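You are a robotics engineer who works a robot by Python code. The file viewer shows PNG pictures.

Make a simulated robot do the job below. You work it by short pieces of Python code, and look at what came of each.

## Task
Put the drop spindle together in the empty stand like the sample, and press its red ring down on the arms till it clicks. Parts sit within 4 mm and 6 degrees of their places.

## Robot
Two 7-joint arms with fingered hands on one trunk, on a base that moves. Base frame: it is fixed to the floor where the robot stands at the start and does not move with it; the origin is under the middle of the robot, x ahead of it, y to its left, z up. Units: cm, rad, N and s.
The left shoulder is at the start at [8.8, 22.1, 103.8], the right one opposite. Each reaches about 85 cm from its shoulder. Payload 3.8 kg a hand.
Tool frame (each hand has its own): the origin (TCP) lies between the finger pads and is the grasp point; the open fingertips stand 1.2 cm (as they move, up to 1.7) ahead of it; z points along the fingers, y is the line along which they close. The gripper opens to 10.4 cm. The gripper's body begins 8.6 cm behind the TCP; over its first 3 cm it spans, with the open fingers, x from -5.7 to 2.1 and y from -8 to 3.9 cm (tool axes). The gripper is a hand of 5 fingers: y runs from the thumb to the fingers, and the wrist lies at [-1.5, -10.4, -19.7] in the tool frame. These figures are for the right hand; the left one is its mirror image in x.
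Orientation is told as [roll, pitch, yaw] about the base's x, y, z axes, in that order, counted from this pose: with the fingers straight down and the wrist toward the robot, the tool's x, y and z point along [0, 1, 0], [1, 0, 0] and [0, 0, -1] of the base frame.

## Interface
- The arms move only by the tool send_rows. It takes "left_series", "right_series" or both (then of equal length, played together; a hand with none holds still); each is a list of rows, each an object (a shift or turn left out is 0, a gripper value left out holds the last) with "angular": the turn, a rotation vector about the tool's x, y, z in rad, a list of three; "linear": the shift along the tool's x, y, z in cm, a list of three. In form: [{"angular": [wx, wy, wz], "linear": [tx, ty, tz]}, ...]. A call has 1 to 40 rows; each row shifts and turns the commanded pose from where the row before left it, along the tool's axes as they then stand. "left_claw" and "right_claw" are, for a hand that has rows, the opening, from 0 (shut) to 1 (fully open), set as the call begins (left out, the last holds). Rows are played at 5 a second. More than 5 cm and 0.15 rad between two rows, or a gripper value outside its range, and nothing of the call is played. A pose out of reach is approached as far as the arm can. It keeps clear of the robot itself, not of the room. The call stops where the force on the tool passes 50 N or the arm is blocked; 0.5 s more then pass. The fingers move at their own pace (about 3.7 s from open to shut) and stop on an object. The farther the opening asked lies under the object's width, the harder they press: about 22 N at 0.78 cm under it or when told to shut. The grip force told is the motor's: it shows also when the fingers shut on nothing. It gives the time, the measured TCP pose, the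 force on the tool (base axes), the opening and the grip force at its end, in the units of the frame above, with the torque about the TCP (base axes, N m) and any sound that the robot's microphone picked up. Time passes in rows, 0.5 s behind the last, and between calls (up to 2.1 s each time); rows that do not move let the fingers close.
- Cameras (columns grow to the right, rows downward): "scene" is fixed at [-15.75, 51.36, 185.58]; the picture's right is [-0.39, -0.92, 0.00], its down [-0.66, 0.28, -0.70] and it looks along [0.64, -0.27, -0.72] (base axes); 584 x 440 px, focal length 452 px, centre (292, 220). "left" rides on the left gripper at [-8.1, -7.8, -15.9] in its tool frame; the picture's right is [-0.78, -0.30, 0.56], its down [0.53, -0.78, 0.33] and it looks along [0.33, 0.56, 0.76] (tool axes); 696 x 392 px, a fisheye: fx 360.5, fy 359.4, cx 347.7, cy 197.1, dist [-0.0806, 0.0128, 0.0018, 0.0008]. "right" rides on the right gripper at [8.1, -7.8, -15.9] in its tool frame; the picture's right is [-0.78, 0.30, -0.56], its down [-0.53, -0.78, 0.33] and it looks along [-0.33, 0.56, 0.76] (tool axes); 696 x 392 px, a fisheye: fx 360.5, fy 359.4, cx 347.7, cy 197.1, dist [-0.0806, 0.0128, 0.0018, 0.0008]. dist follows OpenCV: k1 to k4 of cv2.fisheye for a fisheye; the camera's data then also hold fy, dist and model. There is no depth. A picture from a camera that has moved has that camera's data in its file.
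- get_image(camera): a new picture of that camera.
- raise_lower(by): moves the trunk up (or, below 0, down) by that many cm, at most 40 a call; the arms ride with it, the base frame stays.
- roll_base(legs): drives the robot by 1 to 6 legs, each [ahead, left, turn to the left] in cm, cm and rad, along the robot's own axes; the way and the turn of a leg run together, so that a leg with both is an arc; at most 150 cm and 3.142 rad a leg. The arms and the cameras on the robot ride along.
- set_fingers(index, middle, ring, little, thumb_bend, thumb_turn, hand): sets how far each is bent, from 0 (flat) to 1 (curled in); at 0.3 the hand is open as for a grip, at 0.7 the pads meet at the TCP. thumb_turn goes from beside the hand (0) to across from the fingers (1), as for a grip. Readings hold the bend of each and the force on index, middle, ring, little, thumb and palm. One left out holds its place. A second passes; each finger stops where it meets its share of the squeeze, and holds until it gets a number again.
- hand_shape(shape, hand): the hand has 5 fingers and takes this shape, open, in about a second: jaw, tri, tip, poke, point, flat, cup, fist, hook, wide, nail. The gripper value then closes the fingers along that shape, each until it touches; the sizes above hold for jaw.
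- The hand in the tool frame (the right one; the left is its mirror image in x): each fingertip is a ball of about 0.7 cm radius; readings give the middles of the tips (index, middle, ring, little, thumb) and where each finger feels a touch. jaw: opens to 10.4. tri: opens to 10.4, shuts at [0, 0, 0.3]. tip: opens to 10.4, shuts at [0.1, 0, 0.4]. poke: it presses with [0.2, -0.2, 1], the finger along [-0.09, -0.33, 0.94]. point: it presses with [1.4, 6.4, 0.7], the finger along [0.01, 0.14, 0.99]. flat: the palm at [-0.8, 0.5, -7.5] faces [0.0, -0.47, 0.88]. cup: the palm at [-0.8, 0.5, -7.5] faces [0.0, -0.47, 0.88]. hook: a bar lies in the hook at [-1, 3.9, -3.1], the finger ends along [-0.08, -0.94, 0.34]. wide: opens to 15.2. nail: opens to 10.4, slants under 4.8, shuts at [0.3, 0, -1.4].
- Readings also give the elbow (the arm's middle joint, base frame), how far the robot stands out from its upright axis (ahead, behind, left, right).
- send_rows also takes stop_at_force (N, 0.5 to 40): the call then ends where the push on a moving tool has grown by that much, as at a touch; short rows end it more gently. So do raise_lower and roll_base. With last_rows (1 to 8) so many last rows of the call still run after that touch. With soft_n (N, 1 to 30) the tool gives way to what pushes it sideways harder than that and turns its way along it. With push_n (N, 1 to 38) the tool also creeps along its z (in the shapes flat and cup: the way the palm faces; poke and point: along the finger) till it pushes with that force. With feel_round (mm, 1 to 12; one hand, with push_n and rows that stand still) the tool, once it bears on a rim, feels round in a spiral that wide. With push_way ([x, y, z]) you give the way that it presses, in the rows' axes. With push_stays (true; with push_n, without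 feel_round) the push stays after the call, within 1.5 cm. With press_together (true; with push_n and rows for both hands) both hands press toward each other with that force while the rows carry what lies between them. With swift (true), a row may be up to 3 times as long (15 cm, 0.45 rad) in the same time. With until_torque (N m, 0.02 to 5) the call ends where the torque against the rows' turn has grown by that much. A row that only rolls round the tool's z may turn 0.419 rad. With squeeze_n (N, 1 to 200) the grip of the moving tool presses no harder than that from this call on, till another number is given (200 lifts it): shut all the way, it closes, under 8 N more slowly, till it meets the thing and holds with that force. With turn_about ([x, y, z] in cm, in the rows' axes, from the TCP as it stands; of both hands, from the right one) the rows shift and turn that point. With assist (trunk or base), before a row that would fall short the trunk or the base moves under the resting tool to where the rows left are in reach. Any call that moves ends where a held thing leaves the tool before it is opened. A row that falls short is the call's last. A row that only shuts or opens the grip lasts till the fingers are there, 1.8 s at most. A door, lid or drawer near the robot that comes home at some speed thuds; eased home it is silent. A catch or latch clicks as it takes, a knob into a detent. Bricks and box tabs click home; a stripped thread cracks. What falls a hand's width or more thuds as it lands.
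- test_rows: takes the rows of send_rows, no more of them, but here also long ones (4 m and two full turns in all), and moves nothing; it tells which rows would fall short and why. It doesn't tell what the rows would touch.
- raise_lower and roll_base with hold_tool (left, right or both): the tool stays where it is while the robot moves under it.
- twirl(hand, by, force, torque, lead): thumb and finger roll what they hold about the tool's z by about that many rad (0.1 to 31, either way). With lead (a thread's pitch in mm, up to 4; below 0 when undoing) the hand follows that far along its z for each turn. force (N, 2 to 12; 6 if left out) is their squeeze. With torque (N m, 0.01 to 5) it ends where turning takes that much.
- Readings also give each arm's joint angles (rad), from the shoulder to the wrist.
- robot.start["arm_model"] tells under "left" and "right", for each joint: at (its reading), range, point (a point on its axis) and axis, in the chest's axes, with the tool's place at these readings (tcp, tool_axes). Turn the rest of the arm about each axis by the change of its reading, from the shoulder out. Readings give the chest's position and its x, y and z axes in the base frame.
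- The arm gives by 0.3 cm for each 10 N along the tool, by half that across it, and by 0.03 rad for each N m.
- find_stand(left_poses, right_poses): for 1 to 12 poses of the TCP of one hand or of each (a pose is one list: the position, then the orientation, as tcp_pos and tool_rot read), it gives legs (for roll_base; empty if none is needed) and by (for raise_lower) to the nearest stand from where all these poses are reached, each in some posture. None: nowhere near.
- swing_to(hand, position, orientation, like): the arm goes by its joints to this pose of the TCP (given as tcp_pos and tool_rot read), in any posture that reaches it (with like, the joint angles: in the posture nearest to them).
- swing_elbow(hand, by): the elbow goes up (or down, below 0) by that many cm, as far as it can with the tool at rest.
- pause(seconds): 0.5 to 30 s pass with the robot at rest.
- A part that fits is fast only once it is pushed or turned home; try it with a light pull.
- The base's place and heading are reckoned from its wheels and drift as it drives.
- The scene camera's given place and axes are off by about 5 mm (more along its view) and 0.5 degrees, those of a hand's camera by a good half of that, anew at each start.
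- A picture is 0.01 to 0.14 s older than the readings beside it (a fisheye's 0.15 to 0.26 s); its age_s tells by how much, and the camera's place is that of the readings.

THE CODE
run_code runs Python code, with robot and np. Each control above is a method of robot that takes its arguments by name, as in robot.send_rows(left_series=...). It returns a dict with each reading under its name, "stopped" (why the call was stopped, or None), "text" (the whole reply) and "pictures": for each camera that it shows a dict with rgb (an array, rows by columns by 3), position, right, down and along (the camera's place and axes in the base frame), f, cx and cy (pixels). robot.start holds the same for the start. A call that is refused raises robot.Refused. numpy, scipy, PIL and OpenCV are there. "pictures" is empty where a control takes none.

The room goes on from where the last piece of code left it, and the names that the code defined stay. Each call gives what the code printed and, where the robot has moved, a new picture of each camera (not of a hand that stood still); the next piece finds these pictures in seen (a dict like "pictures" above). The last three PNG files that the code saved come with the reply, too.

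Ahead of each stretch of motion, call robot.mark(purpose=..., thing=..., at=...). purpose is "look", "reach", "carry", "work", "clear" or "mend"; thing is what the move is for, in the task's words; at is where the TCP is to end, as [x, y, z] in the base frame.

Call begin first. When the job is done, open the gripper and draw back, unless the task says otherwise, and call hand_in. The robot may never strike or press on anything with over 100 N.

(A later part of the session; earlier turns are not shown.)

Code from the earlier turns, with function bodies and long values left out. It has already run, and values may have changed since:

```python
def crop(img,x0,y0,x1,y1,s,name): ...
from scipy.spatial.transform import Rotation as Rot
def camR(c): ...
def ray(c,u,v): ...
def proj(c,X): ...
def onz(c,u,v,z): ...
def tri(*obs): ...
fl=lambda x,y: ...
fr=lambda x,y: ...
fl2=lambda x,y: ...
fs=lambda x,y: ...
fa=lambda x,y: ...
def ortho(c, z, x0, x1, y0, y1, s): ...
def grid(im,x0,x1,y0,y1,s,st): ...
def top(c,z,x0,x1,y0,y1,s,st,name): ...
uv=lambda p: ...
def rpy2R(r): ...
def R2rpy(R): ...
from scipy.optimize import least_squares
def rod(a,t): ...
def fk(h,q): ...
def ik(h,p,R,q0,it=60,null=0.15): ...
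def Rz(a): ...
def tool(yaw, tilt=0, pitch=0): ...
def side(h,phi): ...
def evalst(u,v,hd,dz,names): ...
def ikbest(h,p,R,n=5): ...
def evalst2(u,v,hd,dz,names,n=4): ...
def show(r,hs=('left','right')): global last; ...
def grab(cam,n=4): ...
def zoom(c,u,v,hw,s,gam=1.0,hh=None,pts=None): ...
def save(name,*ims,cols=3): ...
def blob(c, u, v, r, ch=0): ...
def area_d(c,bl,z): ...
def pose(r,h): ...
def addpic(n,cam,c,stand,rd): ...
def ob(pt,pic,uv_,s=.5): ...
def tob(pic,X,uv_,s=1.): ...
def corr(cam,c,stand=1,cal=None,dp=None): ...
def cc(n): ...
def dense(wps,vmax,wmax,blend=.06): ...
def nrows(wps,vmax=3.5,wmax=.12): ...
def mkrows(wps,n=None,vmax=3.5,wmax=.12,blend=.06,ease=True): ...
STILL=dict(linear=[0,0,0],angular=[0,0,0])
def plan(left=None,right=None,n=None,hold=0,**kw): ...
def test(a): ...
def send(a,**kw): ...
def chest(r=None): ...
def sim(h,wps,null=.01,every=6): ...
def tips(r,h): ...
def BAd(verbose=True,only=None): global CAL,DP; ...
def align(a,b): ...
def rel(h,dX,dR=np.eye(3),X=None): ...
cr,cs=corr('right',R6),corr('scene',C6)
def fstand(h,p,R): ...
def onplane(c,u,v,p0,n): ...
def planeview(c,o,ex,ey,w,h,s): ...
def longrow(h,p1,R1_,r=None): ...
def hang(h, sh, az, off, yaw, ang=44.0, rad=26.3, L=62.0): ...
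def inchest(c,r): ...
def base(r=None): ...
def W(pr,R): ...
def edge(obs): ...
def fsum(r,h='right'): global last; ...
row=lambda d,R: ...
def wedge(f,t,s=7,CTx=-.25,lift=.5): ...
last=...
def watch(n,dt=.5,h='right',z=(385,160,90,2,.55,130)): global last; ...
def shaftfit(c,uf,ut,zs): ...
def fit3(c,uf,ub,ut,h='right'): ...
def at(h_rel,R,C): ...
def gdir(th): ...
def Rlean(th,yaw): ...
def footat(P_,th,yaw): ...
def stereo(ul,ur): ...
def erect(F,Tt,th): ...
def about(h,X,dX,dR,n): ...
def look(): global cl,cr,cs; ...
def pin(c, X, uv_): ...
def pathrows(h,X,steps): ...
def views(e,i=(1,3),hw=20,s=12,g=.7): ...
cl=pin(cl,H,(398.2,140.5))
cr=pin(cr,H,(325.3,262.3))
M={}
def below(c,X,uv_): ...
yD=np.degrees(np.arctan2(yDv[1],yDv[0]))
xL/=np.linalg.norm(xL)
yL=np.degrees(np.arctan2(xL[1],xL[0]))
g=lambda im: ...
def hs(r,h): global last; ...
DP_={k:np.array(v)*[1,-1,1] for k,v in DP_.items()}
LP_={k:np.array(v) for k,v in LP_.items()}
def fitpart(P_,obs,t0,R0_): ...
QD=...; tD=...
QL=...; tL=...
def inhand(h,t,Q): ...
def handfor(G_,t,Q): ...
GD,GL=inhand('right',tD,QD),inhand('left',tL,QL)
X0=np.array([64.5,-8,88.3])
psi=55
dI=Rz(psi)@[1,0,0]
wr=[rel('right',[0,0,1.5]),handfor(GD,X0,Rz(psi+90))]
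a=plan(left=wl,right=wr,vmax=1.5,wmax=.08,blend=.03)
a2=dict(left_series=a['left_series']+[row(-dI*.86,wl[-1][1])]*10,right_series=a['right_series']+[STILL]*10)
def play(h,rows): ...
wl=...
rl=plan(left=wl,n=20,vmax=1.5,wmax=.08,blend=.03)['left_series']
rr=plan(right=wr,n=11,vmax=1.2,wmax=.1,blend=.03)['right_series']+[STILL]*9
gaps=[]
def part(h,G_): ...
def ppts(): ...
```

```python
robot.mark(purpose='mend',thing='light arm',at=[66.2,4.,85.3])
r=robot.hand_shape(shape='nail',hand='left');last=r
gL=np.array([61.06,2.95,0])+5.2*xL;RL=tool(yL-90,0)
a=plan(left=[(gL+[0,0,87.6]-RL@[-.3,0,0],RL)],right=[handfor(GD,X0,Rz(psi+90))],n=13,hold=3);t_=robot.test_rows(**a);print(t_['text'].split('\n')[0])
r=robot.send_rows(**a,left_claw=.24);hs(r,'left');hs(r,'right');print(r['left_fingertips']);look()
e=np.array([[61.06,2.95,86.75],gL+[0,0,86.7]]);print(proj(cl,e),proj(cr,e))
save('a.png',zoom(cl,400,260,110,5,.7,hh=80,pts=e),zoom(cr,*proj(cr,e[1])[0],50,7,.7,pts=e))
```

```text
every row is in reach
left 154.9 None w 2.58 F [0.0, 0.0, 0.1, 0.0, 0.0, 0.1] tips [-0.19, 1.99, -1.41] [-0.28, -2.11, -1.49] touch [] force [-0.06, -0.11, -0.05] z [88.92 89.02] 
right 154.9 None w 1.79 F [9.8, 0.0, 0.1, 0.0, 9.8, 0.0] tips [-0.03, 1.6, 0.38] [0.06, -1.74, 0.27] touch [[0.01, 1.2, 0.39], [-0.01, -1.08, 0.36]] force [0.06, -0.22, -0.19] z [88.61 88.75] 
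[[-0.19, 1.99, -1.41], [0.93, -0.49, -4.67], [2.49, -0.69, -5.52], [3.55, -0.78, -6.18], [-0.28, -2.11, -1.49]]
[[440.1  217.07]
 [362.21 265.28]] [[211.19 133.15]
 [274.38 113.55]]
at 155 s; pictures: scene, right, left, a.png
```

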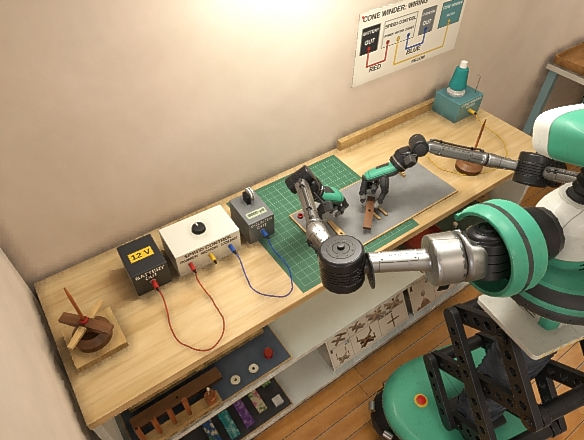

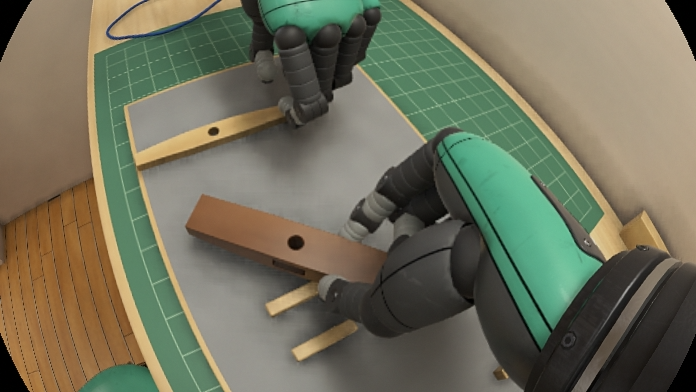

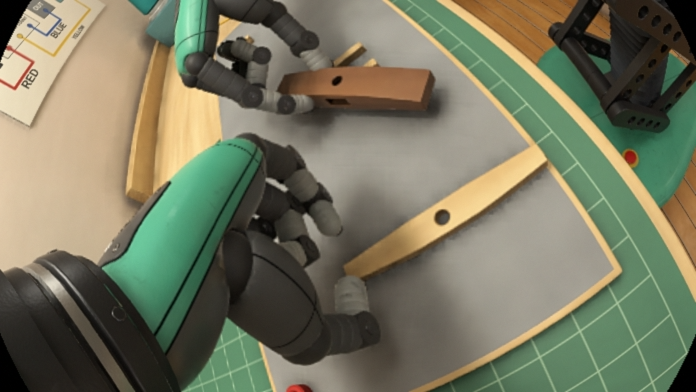

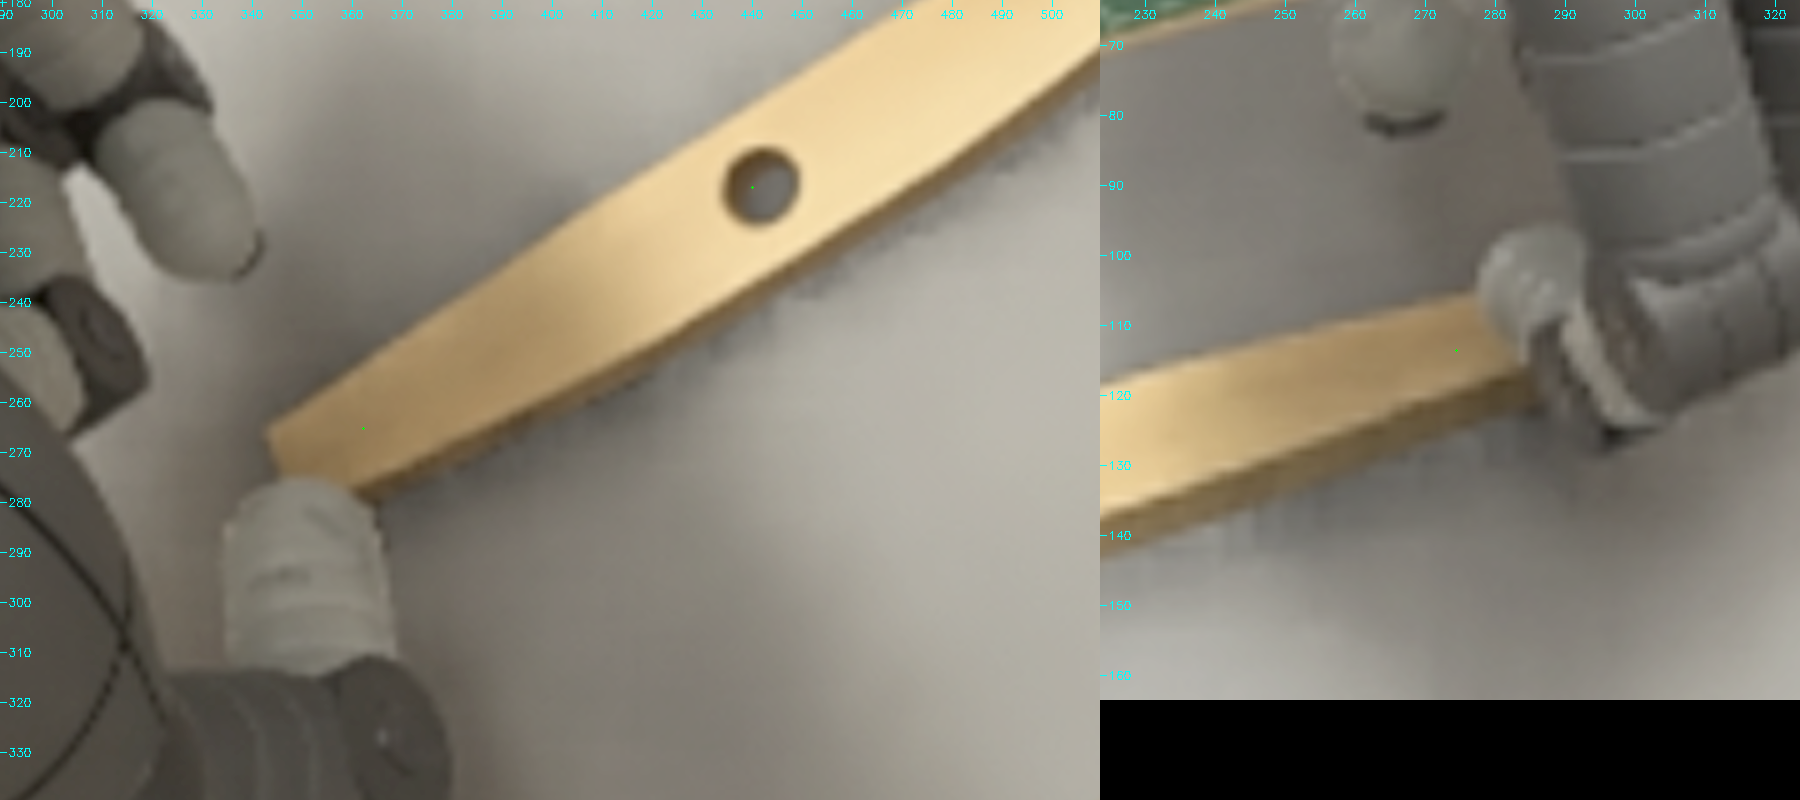

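```python
look()
print(LP_,DP_)
print(pose(last,'left'),tips(last,'left'))
save('a.png',cl['rgb'],cr['rgb'],cols=1)
```

```text
{'h': array([0. , 0. , 0.4]), 'nr': array([-6.5 , -0.56,  0.3 ]), 'nl': array([-6.5 ,  0.56,  0.3 ]), 'fr': array([ 6.5 , -0.56,  0.3 ]), 'fl': array([6.5 , 0.56, 0.3 ])} {'h': array([ 0.  , -0.  ,  0.85]), 'lf': array([ 6.5 , -1.18,  0.45]), 'ln': array([6.5 , 1.18, 0.45]), 'lfb': array([ 6.5 , -1.18, -0.45]), 'lnb': array([ 6.5 ,  1.18, -0.45]), 'rf': array([-6.5 , -1.18,  0.45]), 'rn': array([-6.5 ,  1.18,  0.45])}
(array([66.36,  3.99, 87.52]), array([[ 0.98,  0.18, -0.  ],
       [ 0.18, -0.98,  0.  ],
       [-0.  , -0.  , -1.  ]])) [[66.55  1.99 88.92]
 [67.21  4.63 92.19]
 [68.71  5.11 93.03]
 [69.74  5.39 93.69]
 [65.7   6.01 89.02]]
at 155 s; pictures: a.png
```

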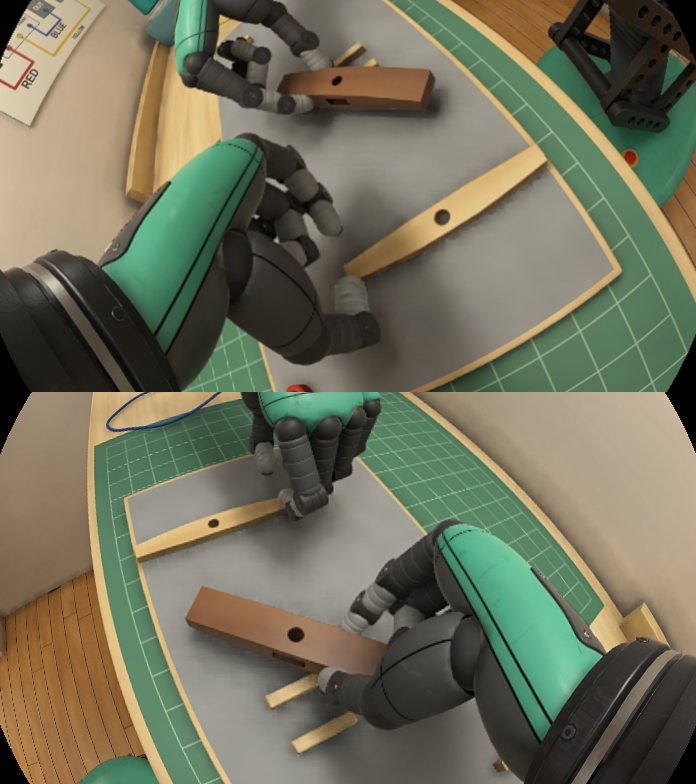

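```python
robot.mark(purpose='reach',thing='light arm of the spindle',at=[66.36,3.99,85.3])
p,R=pose(last,'left')
r=robot.send_rows(left_series=[row([0,0,-.6],R)]*3,stop_at_force=3);hs(r,'left')
r=robot.send_rows(left_series=[STILL]*6,push_n=3);hs(r,'left');print(r['text'][:600])
look();g=tips(last,'left')[[0,4]].mean(0)
save('a.png',zoom(cl,*proj(cl,g)[0],60,5,.7),zoom(cr,*proj(cr,g)[0],40,8,.7),cols=2)
```

```text
left 156.1 None w 2.58 F [0.0, 0.1, 0.0, 0.0, 0.0, 0.0] tips [-0.19, 1.99, -1.41] [-0.28, -2.11, -1.49] touch [] force [-0.5, 0.0, -0.4] z [87.24 87.32] 
left 157.8 None w 2.59 F [1.1, 0.0, 0.0, 0.0, 0.0, 0.0] tips [-0.19, 1.99, -1.41] [-0.28, -2.11, -1.49] touch [[-0.61, 1.57, -0.67]] force [0.05, 0.0, 0.1] z [86.55 86.63] 
time_s: 157.8
left_tcp_pos: [66.32, 3.94, 85.14]
left_tool_rot: [-0.002, 0.001, -1.388]
left_contact_force: [0.2, -0.7, 0.0]
left_mean force: [0.05, 0.0, 0.1]
left_ft_torque: [-0.01, 0.0, 0.0]
left_grip_width: 2.59
left_finger_force: 0.0
left_shape: nail
left_bend: [0.71, 0.93, 0.95, 0.96, 0.5, 1.0]
left_finger forces: [1.1, 0.0, 0.0, 0.0, 0.0, 0.0]
left_fingertips: [[-0.19, 1.99, -1.41], [0.93, -0.49, -4.67], [2.49, -0.69, -5.52], [3.55, -0.78, -6.18], [-0.28, -2.11, -1.49]]
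left_touch: [[-0.61, 1.57, -0.67], -, -, -, -]
left_joint angles: [1.281, 1.271, -1.344, 1.499, 2.098, -1.178, -1.347]
at 158 s; pictures: scene, left, a.png
```

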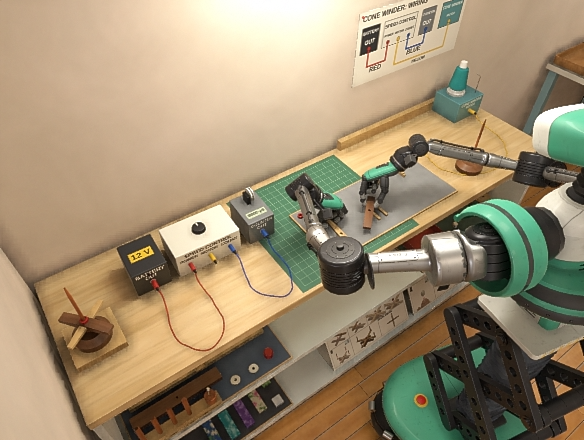

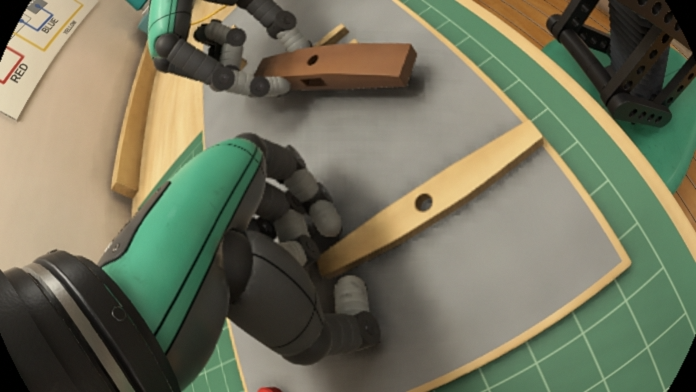

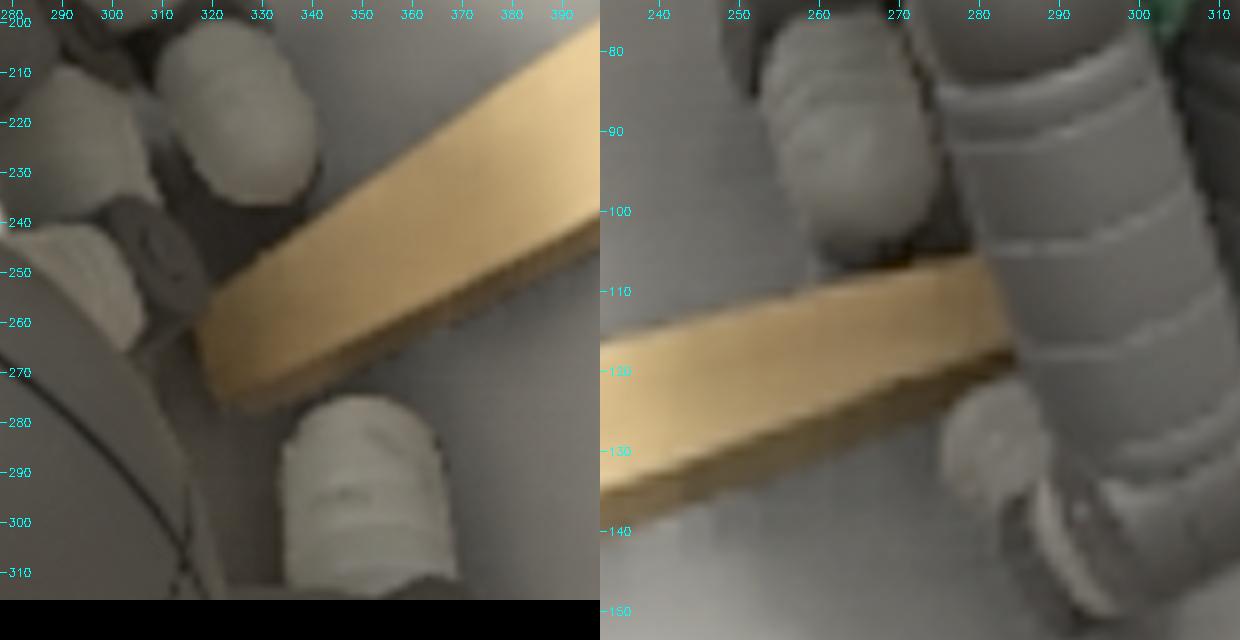

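```python
r=robot.send_rows(left_series=[STILL]*4,push_n=3);hs(r,'left')
r=robot.send_rows(left_series=[STILL]*12,left_claw=0,squeeze_n=7,push_n=3);hs(r,'left')
look();g=tips(last,'left')[[0,4]].mean(0)
save('a.png',zoom(cl,*proj(cl,g)[0],60,5,.7),zoom(cr,*proj(cr,g)[0],40,8,.7),cols=2)
```

```text
left 158.8 None w 2.5 F [3.4, 0.0, 0.1, 0.0, 0.0, 0.0] tips [-0.17, 1.92, -1.4] [-0.28, -2.11, -1.49] touch [[-0.63, 1.5, -0.68]] force [-0.25, -0.22, 2.6] z [86.55 86.64] 
left 162.2 None w 0.95 F [10.0, 0.0, 0.0, 0.0, 7.0, 0.0] tips [-0.41, 1.06, -1.39] [-0.2, -1.44, -1.54] touch [[-0.41, 0.94, -1.01], [-0.18, -0.8, -1.39]] force [-0.08, -0.31, 2.92] z [86.53 86.68]
at 162 s; pictures: scene, left, a.png
```

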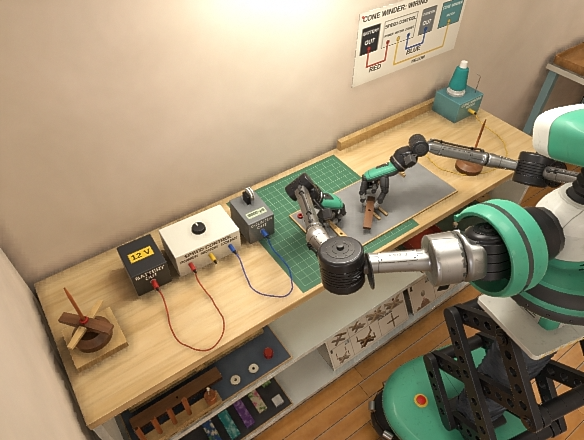

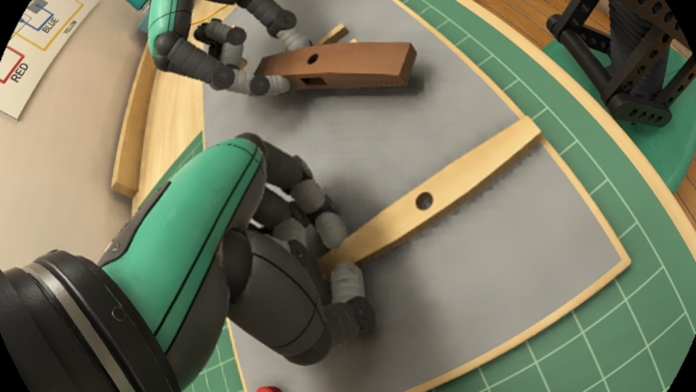

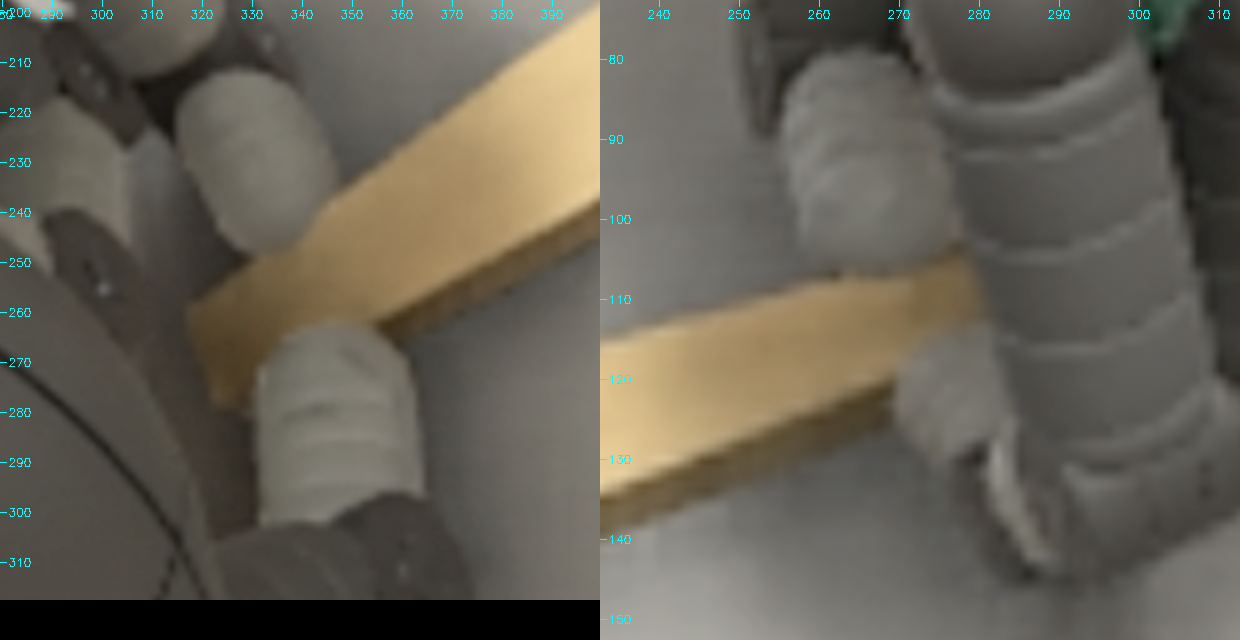

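```python
robot.mark(purpose='carry',thing='light arm of the spindle',at=[66.3,3.95,87.2])
p,R=pose(last,'left')
r=robot.send_rows(left_series=[row([0,0,.3],R),row([0,0,.5],R),row([0,0,.7],R),row([0,0,.5],R),STILL,STILL]);hs(r,'left')
look();g=tips(last,'left')[[0,4]].mean(0)
save('a.png',zoom(cl,*proj(cl,g)[0],60,5,.7),zoom(cr,200,140,100,3,.7),cols=2)
```

```text
left 163.5 None w 0.92 F [5.9, 0.1, 0.1, 0.1, 5.9, 0.1] tips [-0.41, 1.06, -1.39] [-0.2, -1.44, -1.54] touch [[-0.24, 0.58, -1.27], [-0.23, -0.83, -1.38]] force [0.23, -0.11, -0.46] z [88.31 88.46]
at 164 s; pictures: scene, left, a.png
```

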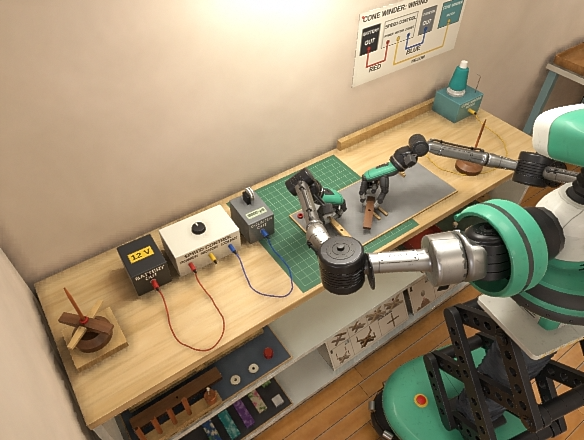

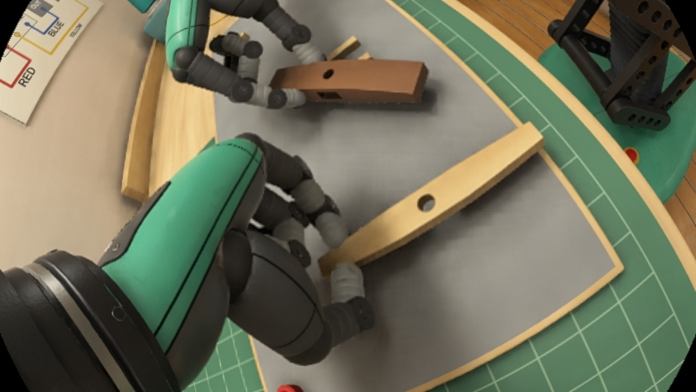

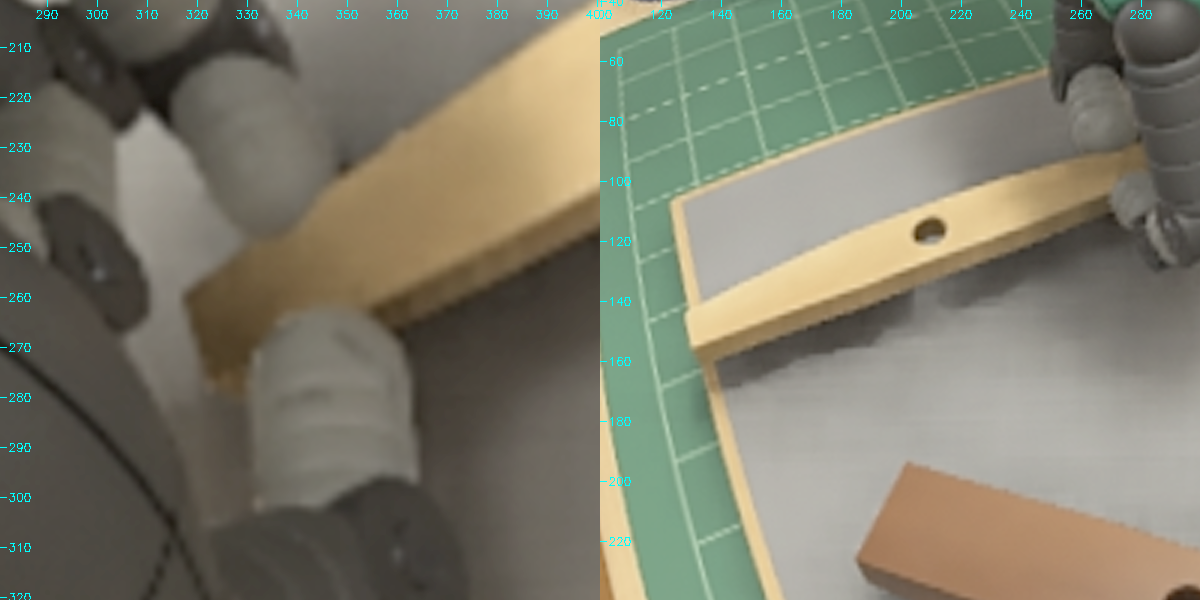

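```python
look()
save('a.png',zoom(cl,530,137,20,10),zoom(cl,426,203,20,10),zoom(cl,326,268,20,10,.6),zoom(cr,135,152,20,10),zoom(cr,210,117,20,10),zoom(cs,*proj(cs,np.array([58,2.5,88.]))[0],20,10))
t,Q=part('right',GD);e=np.array([t+Q@v for v in DP_.values()])
save('b.png',zoom(cl,420,82,25,8,pts=e),zoom(cl,328,84,25,8,.7,pts=e),zoom(cl,280,80,25,8,.7,pts=e),zoom(cr,198,214,25,8,pts=e),zoom(cr,293,255,25,8,.7,pts=e),zoom(cr,380,262,25,8,.7,pts=e))
for c in(cl,cr):print(dict(zip(DP_,proj(c,e).round(1).tolist())))
```

```text
{'h': [326.8, 73.8], 'lf': [409.1, 91.1], 'ln': [420.2, 58.7], 'lfb': [416.0, 99.9], 'lnb': [426.5, 67.8], 'rf': [265.5, 94.5], 'rn': [277.7, 70.3]}
{'h': [294.8, 244.1], 'lf': [199.2, 191.8], 'ln': [181.4, 224.8], 'lfb': [201.5, 199.7], 'lnb': [184.6, 231.8], 'rf': [411.2, 264.8], 'rn': [403.0, 302.7]}
at 164 s; pictures: a.png, b.png
```

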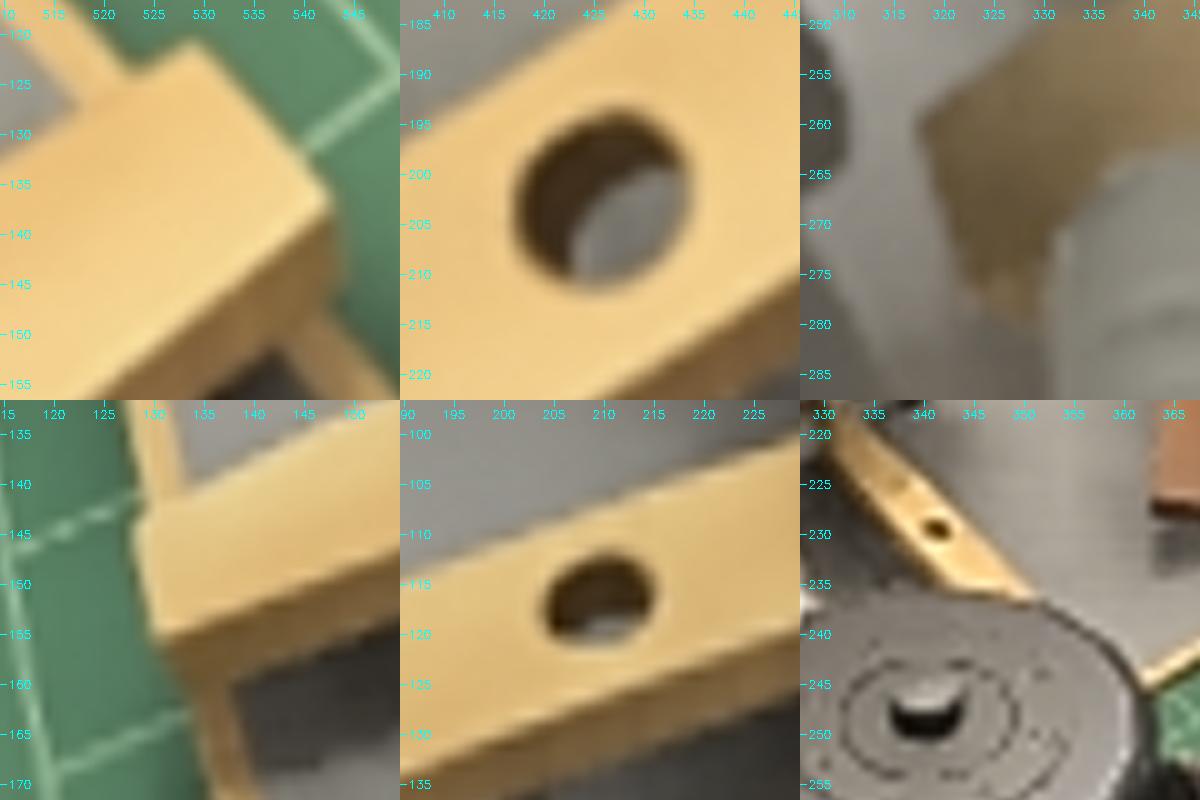

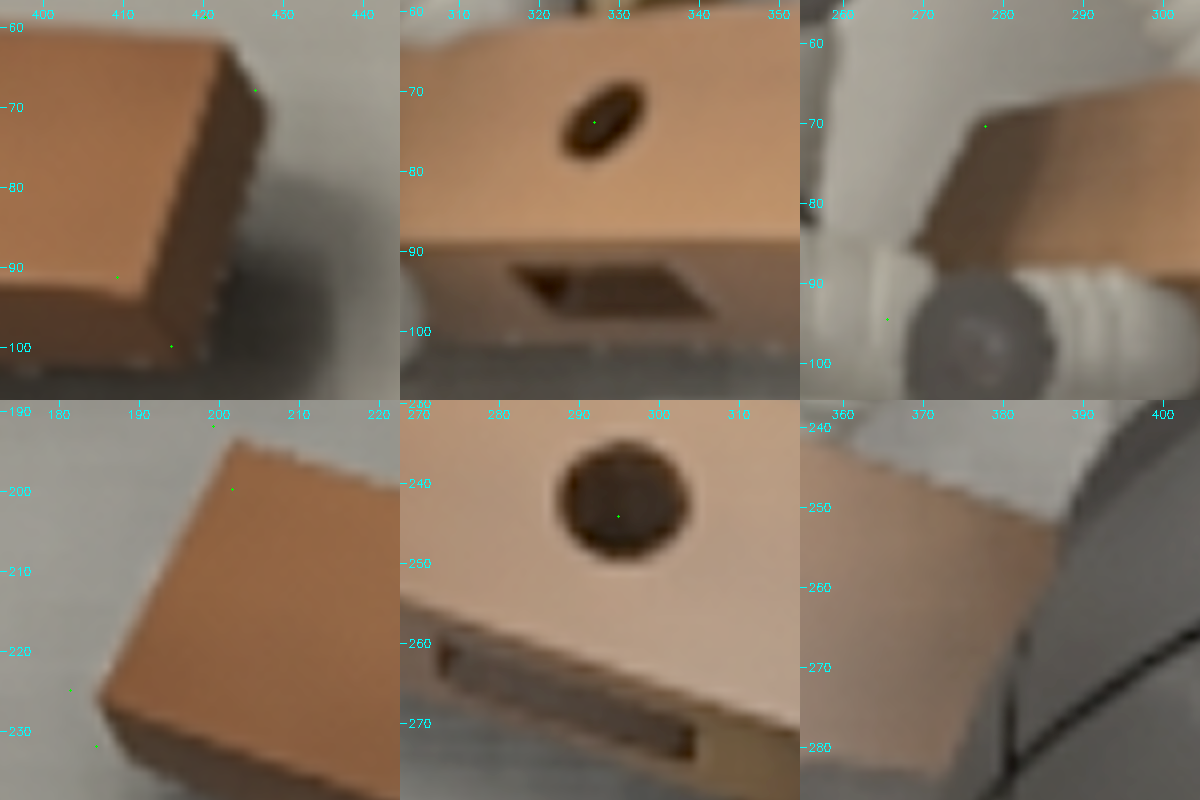

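```python
for n_,y_ in(('e',-1.18),('x',1.18)):
    for k,(x_,z_) in dict(tf=(.95,.45),bf=(.95,-.45),tg=(-.95,.45),bg=(-.95,-.45)).items(): DP_[n_+k]=np.array([x_,y_,z_])
oL=[(cl,'nr',(529.3,120.5)),(cl,'nl',(542.7,136.5)),(cl,'h',(425.8,202.6)),(cl,'fr',(317,260)),(cl,'fl',(322.5,277.5)),(cr,'nl',(127.7,143.8)),(cr,'nr',(130.3,155.8)),(cr,'h',(209.6,116.6))]
tL,QL=fitpart(LP_,oL,[61,3,88],Rz(10.8))
oD=[(cl,'h',(327.8,73.7)),(cl,'ln',(422.5,61.7)),(cl,'lf',(412.3,94)),(cl,'lnb',(428.5,70.5)),(cl,'lfb',(418.5,103)),(cl,'rn',(276.7,69.2)),(cl,'etg',(316,91.7)),(cl,'etf',(335.5,91.5)),(cl,'ebf',(342.3,98.2)),(cl,'ebg',(323,98.3)),
(cr,'h',(295.5,242.3)),(cr,'lf',(202,193.3)),(cr,'ln',(184.5,226)),(cr,'lnb',(188.7,233.7)),(cr,'xtf',(272.3,259.3)),(cr,'xtg',(304.3,270.5)),(cr,'xbg',(304.5,275.3)),(cr,'xbf',(272.7,264.3))]
tD,QD=fitpart(DP_,oD,X0,Rz(psi+90))
print(stereo((529.3,120.5),(130.3,155.8)),stereo((542.7,136.5),(127.7,143.8)),stereo((425.8,202.6),(209.6,116.6)))
GL=inhand('left',tL,QL);GD=inhand('right',tD,QD)
print('right tips in dark frame',(tips(last,'right')-tD)@QD)
print('left tips in light frame',(tips(last,'left')-tL)@QL)
print(pose(last,'right'))
```

```text
t [61.02  3.01 88.02] rpy [ 2.47 -0.77 10.91] res [-0.3  0.6 -0.5  0.6 -1.9  0.5  0.1 -0.  -0.2  0.6 -1.8  0.5 -2.3  0.2 -0.9  1.1]
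t [64.5  -8.01 88.36] rpy [  0.43   2.38 145.17] res [-0.8  1.1 -0.5  0.5 -1.   0.9 -0.8  0.6 -1.   0.3 -1.2  0.2 -2.4  0.9 -0.6  1.   0.1  1.3 -1.7  0.8 -0.7  1.  -1.7  0.7 -1.7  0.4 -2.3 -0.1 -1.5  0.2  0.2
  0.4 -0.6  1.3 -1.2  1.4]
(array([54.81,  1.2 , 88.18]), [0.11, 0.11]) (array([54.58,  2.32, 88.26]), [0.09, 0.09]) (array([61.01,  3.03, 88.44]), [0.09, 0.09])
right tips in dark frame [[-2.71 -1.68  0.17]
 [-6.13  0.24  5.44]
 [-7.91  0.56  5.25]
 [-9.15  0.83  5.07]
 [-2.55  1.65  0.28]]
left tips in light frame [[ 5.03 -1.01  0.27]
 [ 6.44  0.54  4.57]
 [ 8.    0.64  5.43]
 [ 9.14  0.79  5.75]
 [ 5.25  1.49  0.31]]
(array([66.82, -9.53, 88.98]), array([[-0.73,  0.6 , -0.33],
       [ 0.55,  0.8 ,  0.25],
       [ 0.41,  0.  , -0.91]]))
at 164 s; pictures: none, as the robot has not moved
```

```python
QT=QD@Rz(-90);aI=QT[:,0]
w2=handfor(GL,tD+aI*8.6,QT)
p,R=pose(last,'left')
Rm=Rot.from_rotvec(.5*Rot.from_matrix(w2[1]@R.T).as_rotvec()).as_matrix()@R
w1=((p+w2[0])/2+aI*1.8,Rm)
a=plan(left=[w1,w2],hold=2,vmax=1.5,wmax=.08);print(len(a['left_series']));test(a)
for p_,R_ in play('left',a['left_series']):
    t_=p_+R_@GL[0];Q_=R_@GL[1];print(p_,((t_+Q_@LP_['nr']-tD)@QD))
w3=handfor(GL,tD,QT)
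sim('left',[w1,w2,w3])
test(plan(left=[w1,w2,w3],vmax=1.0,wmax=.08))
```

```text
14
every row is in reach
left fingertips at the last pose, as now bent (base frame): [[73.2, 2.5, 88.7], [72.5, 4.7, 92.9], [73.3, 6.1, 93.7], [73.9, 7.2, 94.0], [71.2, 4.0, 88.6]]
[66.64  4.15 86.92] [12.84 -2.02  0.4 ]
[67.29  4.34 86.94] [11.85 -2.1   0.37]
[68.09  4.56 86.95] [10.6  -2.25  0.33]
[68.89  4.79 86.96] [ 9.31 -2.45  0.3 ]
[69.68  5.   86.98] [ 7.99 -2.7   0.28]
[70.39  5.09 86.99] [ 6.65 -2.86  0.27]
[70.88  4.88 87.01] [ 5.28 -2.71  0.26]
[71.29  4.55 87.03] [ 3.9  -2.47  0.26]
[71.69  4.2  87.04] [ 2.5  -2.28  0.26]
[72.09  3.86 87.06] [ 1.1  -2.16  0.28]
[72.42  3.57 87.08] [-0.05 -2.11  0.29]
[72.56  3.45 87.08] [-0.56 -2.1   0.3 ]
[72.56  3.45 87.08] [-0.56 -2.1   0.3 ]
[72.56  3.45 87.08] [-0.56 -2.1   0.3 ]
   6 [ 1.27  1.29 -1.29  1.51  2.08 -1.12 -1.2 ] e0.000 m0.78 elbow [ 36.85  11.49 111.56] wrist [ 67.54   0.7  106.5 ]
   12 [ 1.25  1.29 -1.27  1.5   2.05 -1.03 -1.07] e0.000 m0.81 elbow [ 36.71  11.56 111.44] wrist [ 67.48   1.   106.33]
   18 [ 1.23  1.3  -1.26  1.54  1.99 -0.92 -0.9 ] e0.000 m0.87 elbow [ 36.36  11.78 111.44] wrist [ 66.83   0.47 106.15]
   24 [ 1.22  1.32 -1.26  1.61  1.88 -0.8  -0.67] e0.000 m0.90 elbow [ 35.93  12.06 111.55] wrist [ 65.73  -0.79 105.98]
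   30 [ 1.21  1.35 -1.28  1.71  1.72 -0.71 -0.39] e0.000 m0.80 elbow [ 35.35  12.44 111.79] wrist [ 63.94  -2.78 105.85]
   36 [ 1.2   1.38 -1.29  1.87  1.57 -0.68 -0.2 ] e0.000 m0.64 elbow [ 34.49  12.95 112.13] wrist [ 60.87  -5.76 105.88]
   40 [ 1.19  1.4  -1.3   1.98  1.46 -0.66 -0.05] e0.000 m0.53 elbow [ 34.07  13.18 112.28] wrist [ 58.57  -7.88 105.91]
every row is in reach
left fingertips at the last pose, as now bent (base frame): [[68.2, -4.5, 88.7], [67.6, -2.4, 93.0], [68.4, -1.0, 93.7], [69.0, 0.1, 94.1], [66.3, -3.0, 88.6]]
at 164 s; pictures: scene
```

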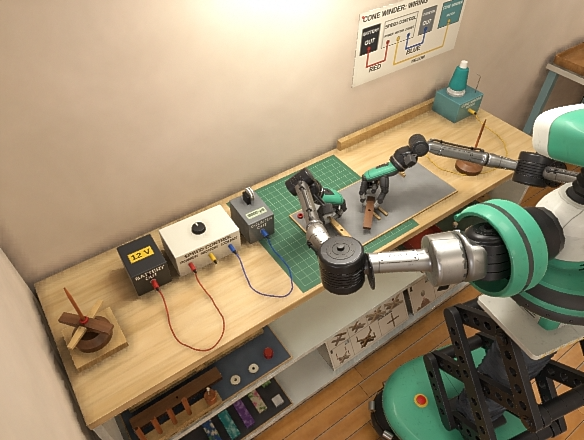

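```python
w2=handfor(GL,tD+aI*8.3,QT)
a=plan(left=[w1,w2],hold=2,vmax=1.5,wmax=.08)
robot.mark(purpose='carry',thing='light arm to the slot of the dark arm',at=[float(v) for v in w2[0]])
r=robot.send_rows(**a);hs(r,'left');hs(r,'right')
look();e=ppts();m=tD+aI*1.5
save('a.png',zoom(cl,*proj(cl,m)[0],40,8,.7,pts=e),zoom(cr,*proj(cr,m)[0],40,8,.7,pts=e),cols=2)
```

```text
left 166.4 None w 0.94 F [6.0, 0.1, 0.1, 0.0, 6.0, 0.0] tips [-0.29, 1.05, -1.3] [-0.12, -1.41, -1.57] touch [[-0.28, 0.61, -1.16], [-0.16, -0.79, -1.43]] force [0.04, -0.15, -0.23] z [88.62 88.67] 
right 166.4 None w 1.75 F [9.8, 0.1, 0.1, 0.0, 9.6, 0.0] tips [0.0, 1.69, 0.48] [0.06, -1.74, 0.27] touch [[0.08, 1.23, 0.4], [-0.05, -1.18, 0.28]] force [-0.04, -0.15, -0.75] z [88.54 88.76]
at 166 s; pictures: scene, left, a.png
```

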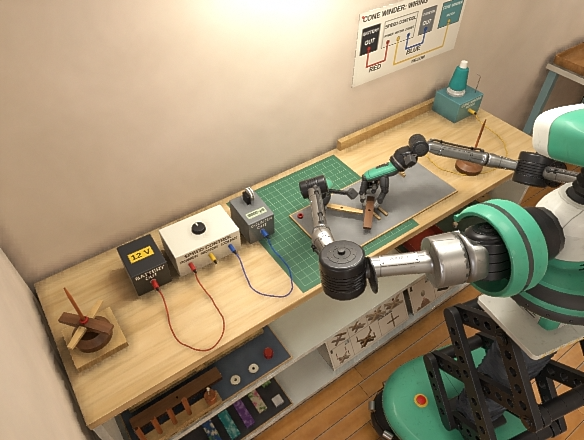

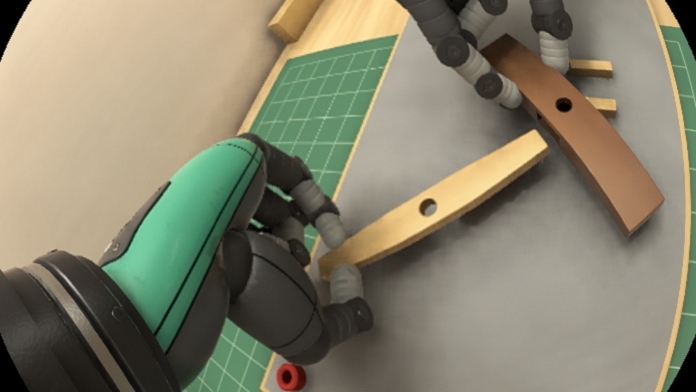

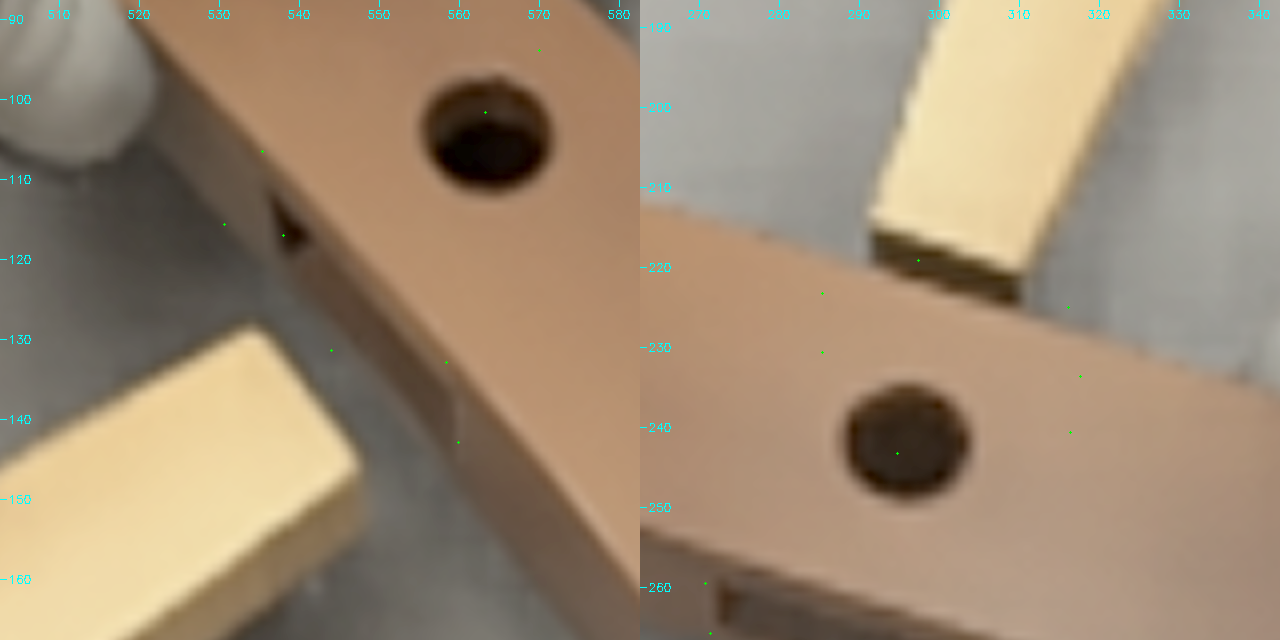

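```python
save('a.png',zoom(cl,645,218,25,8),zoom(cl,428,208,20,10),zoom(cl,326,268,20,10,.6),zoom(cr,198,214,25,8),zoom(cr,*proj(cr,e[-5])[0],20,10),zoom(cl,492,44,20,10,.6))
save('b.png',cr['rgb'])
print(blob(cl,428,208,12),blob(cr,*proj(cr,e[-5])[0],12))
Xh=tD+QD@DP_['h']
cl=pin(cl,Xh,(563.4,104.2));cr=pin(cr,Xh,(295.9,241.8))
for ul,ur in(((534.2,127.8),(310.7,221.2)),((547.8,145.8),(290.8,214.5))):
    X,er=stereo(ul,ur);print((X-tD)@QD,er)
```

```text
(np.float64(426.9872110647973), np.float64(206.39285714285714), np.float64(201.06666666666666)) (np.float64(336.61733090788823), np.float64(138.64395568050273), np.float64(104.7099567099567))
[-0.29 -1.83  0.2 ] [0.0, 0.0]
[ 0.92 -1.86  0.19] [0.01, 0.01]
at 166 s; pictures: a.png, b.png
```

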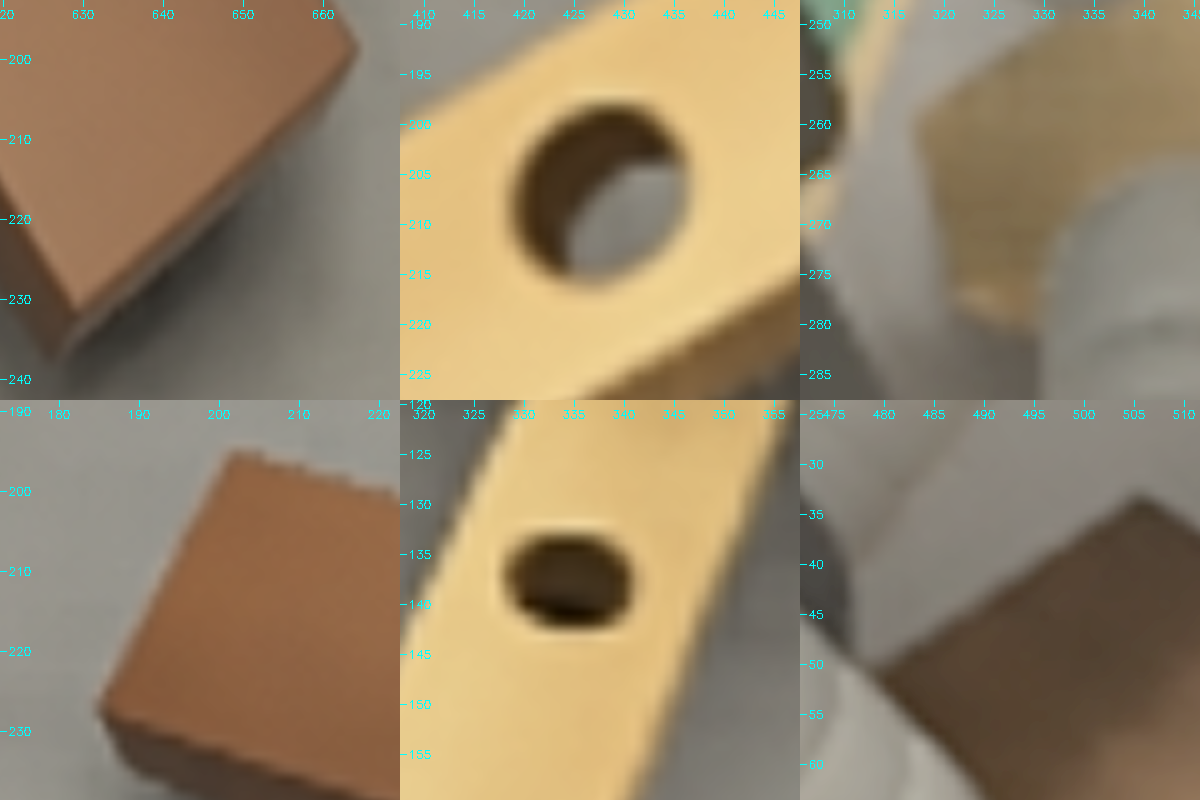

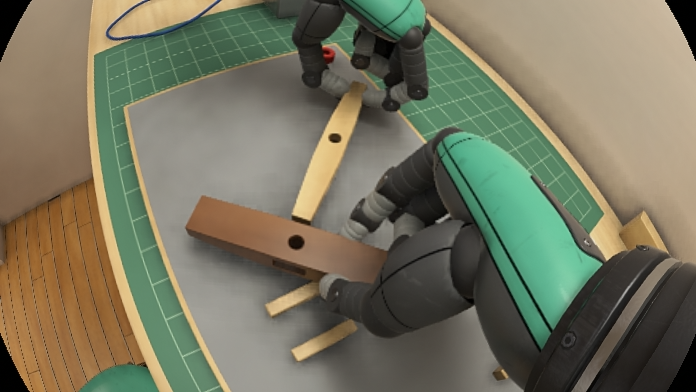

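```python
oL=[(cl,'nr',(534.2,127.8)),(cl,'nl',(547.8,145.8)),(cl,'h',(427.6,207.1)),(cl,'fr',(316.8,259.5)),(cl,'fl',(321,276.5)),(cr,'nl',(290.8,214.5)),(cr,'nr',(310.7,221.2)),(cr,'h',(334.4,137.7))]
tL,QL=fitpart(LP_,oL,tD+aI*8.3,QT)
oD=[(cl,'h',(563.4,104.2)),(cl,'ln',(664.5,198.3)),(cl,'lf',(629,231.5)),(cl,'lfb',(626,238)),(cl,'rn',(505.7,32.5)),(cl,'etg',(536.5,111.5)),(cl,'etf',(559,136.5)),
(cr,'h',(295.9,241.8)),(cr,'lf',(201.6,194.5)),(cr,'ln',(184.5,227)),(cr,'lnb',(188.7,234.7)),(cr,'xtf',(272.3,259.0))]
tD,QD=fitpart(DP_,oD,tD,QD)
print((tL-tD)@QD,Rot.from_matrix((QD@Rz(-90)).T@QL).as_euler('xyz',degrees=True))
for k in('nr','nl'):print((tL+QL@LP_[k]-tD)@QD)
print(stereo((427.6,207.1),(334.4,137.7)),stereo((664.5,198.3),(184.5,227)),stereo((629,231.5),(201.6,194.5)))
GL=inhand('left',tL,QL);GD=inhand('right',tD,QD)
```

```text
t [69.17 -1.11 88.36] rpy [-4.14 -1.29 53.39] res [ 0.9  0.6  0.1 -0.4 -0.8 -0.6 -0.2 -0.3  0.6  1.2  0.7  0.4 -1.  -0.1  1.4 -0.3]
t [64.52 -8.05 88.27] rpy [  2.09   2.15 145.95] res [-0.3  0.7  0.   0.5 -0.2  0.6  0.1 -0.1 -0.1  0.1 -1.  -1.2 -0.2 -0.1  0.6  0.9 -0.5  0.5 -0.6  0.  -1.5 -0.2  0.4  0.1]
[ 0.03 -8.35  0.4 ] [-1.89 -3.27 -2.61]
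[-0.22 -1.82  0.35]
[ 0.9  -1.87  0.31]
(array([69.06, -1.09, 88.76]), [0.02, 0.02]) (array([58.5 , -5.38, 88.53]), [0.02, 0.02]) (array([59.81, -3.42, 88.48]), [0.02, 0.02])
at 166 s; pictures: none, as the robot has not moved
```

```python
from scipy.ndimage import map_coordinates as mc
def edgeoff(c,P,Tn,rng=3.5):
    # P: points on model edge, Tn: tangent; returns mean normal, offset px
    q=proj(c,P);tq=proj(c,P+.05*Tn)-q;tq/=np.linalg.norm(tq,axis=1)[:,None];n=np.c_[-tq[:,1],tq[:,0]]
    s=np.arange(-rng,rng+.01,.1);im=c['rgb'].astype(float)
    prof=np.mean([[mc(im[:,:,k],[q[i,1]+s*n[i,1],q[i,0]+s*n[i,0]],order=1) for k in range(3)] for i in range(len(q))],0)
    g=np.linalg.norm(prof[:,8:]-prof[:,:-8],axis=0);j=g.argmax();return n.mean(0),s[j+4],g[j]
def edge3(t,Q,fn,xs,cams,rng=3.5):
    P=np.array([t+Q@fn(x) for x in xs]);A=[];b=[];G=[]
    for c in cams:
        n,o,g=edgeoff(c,P,Q[:,0],rng);m=P.mean(0);q0=proj(c,m)[0]
        A.append([n@(proj(c,m+.1*Q[:,k])[0]-q0)/.1 for k in(1,2)]);b.append(o);G.append(round(g))
    return np.linalg.solve(A,b).round(3),np.round(b,1),G
for x0 in(0,2.5,5):
  for y in(-1.18,1.18): print('dark',x0,y,edge3(tD,QD,lambda x:np.array([x,y,.85-.4*(x/6.5)**2]),np.linspace(x0-1,x0+1,25),(cl,cr),2.5))
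for x0 in(-5.7,-3,0,3):
  for sg in(-1,1): print('light',x0,sg,edge3(tL,QL,lambda x:np.array([x,sg*(.9-.34*(x/6.5)**2),.4-.1*(x/6.5)**2]),np.linspace(x0-.6,x0+.6,25),(cl,cr),2.5))
```

```text
dark 0 -1.18 (array([0.01, 0.12]), array([-0.8,  1. ]), [36, 42])
dark 0 1.18 (array([0.01, 0.09]), array([-0.8,  0.6]), [12, 47])
dark 2.5 -1.18 (array([0.  , 0.12]), array([-0.8,  1. ]), [52, 17])
dark 2.5 1.18 (array([-0.  ,  0.05]), array([-0.4,  0.4]), [9, 34])
dark 5 -1.18 (array([0.01, 0.07]), array([-0.6,  0.5]), [52, 28])
dark 5 1.18 (array([0.01, 0.01]), array([-0.2,  0. ]), [25, 30])
light -5.7 -1 (array([0.03, 0.03]), array([-0.2, -0.6]), [70, 48])
light -5.7 1 (array([0.01, 0.03]), array([ 0.2, -0.2]), [72, 55])
light -3 -1 (array([ 0.06, -0.02]), array([-1.3, -0.9]), [29, 39])
light -3 1 (array([0.02, 0.03]), array([-0.1, -0.4]), [65, 50])
light 0 -1 (array([ 0.08, -0.01]), array([-1.5, -1.1]), [28, 46])
light 0 1 (array([0.04, 0.04]), array([-0.4, -0.7]), [60, 61])
light 3 -1 (array([0.08, 0.03]), array([-1.1, -1.2]), [25, 58])
light 3 1 (array([0.06, 0.11]), array([-0.2, -1.2]), [41, 69])
at 166 s; pictures: none, as the robot has not moved
```

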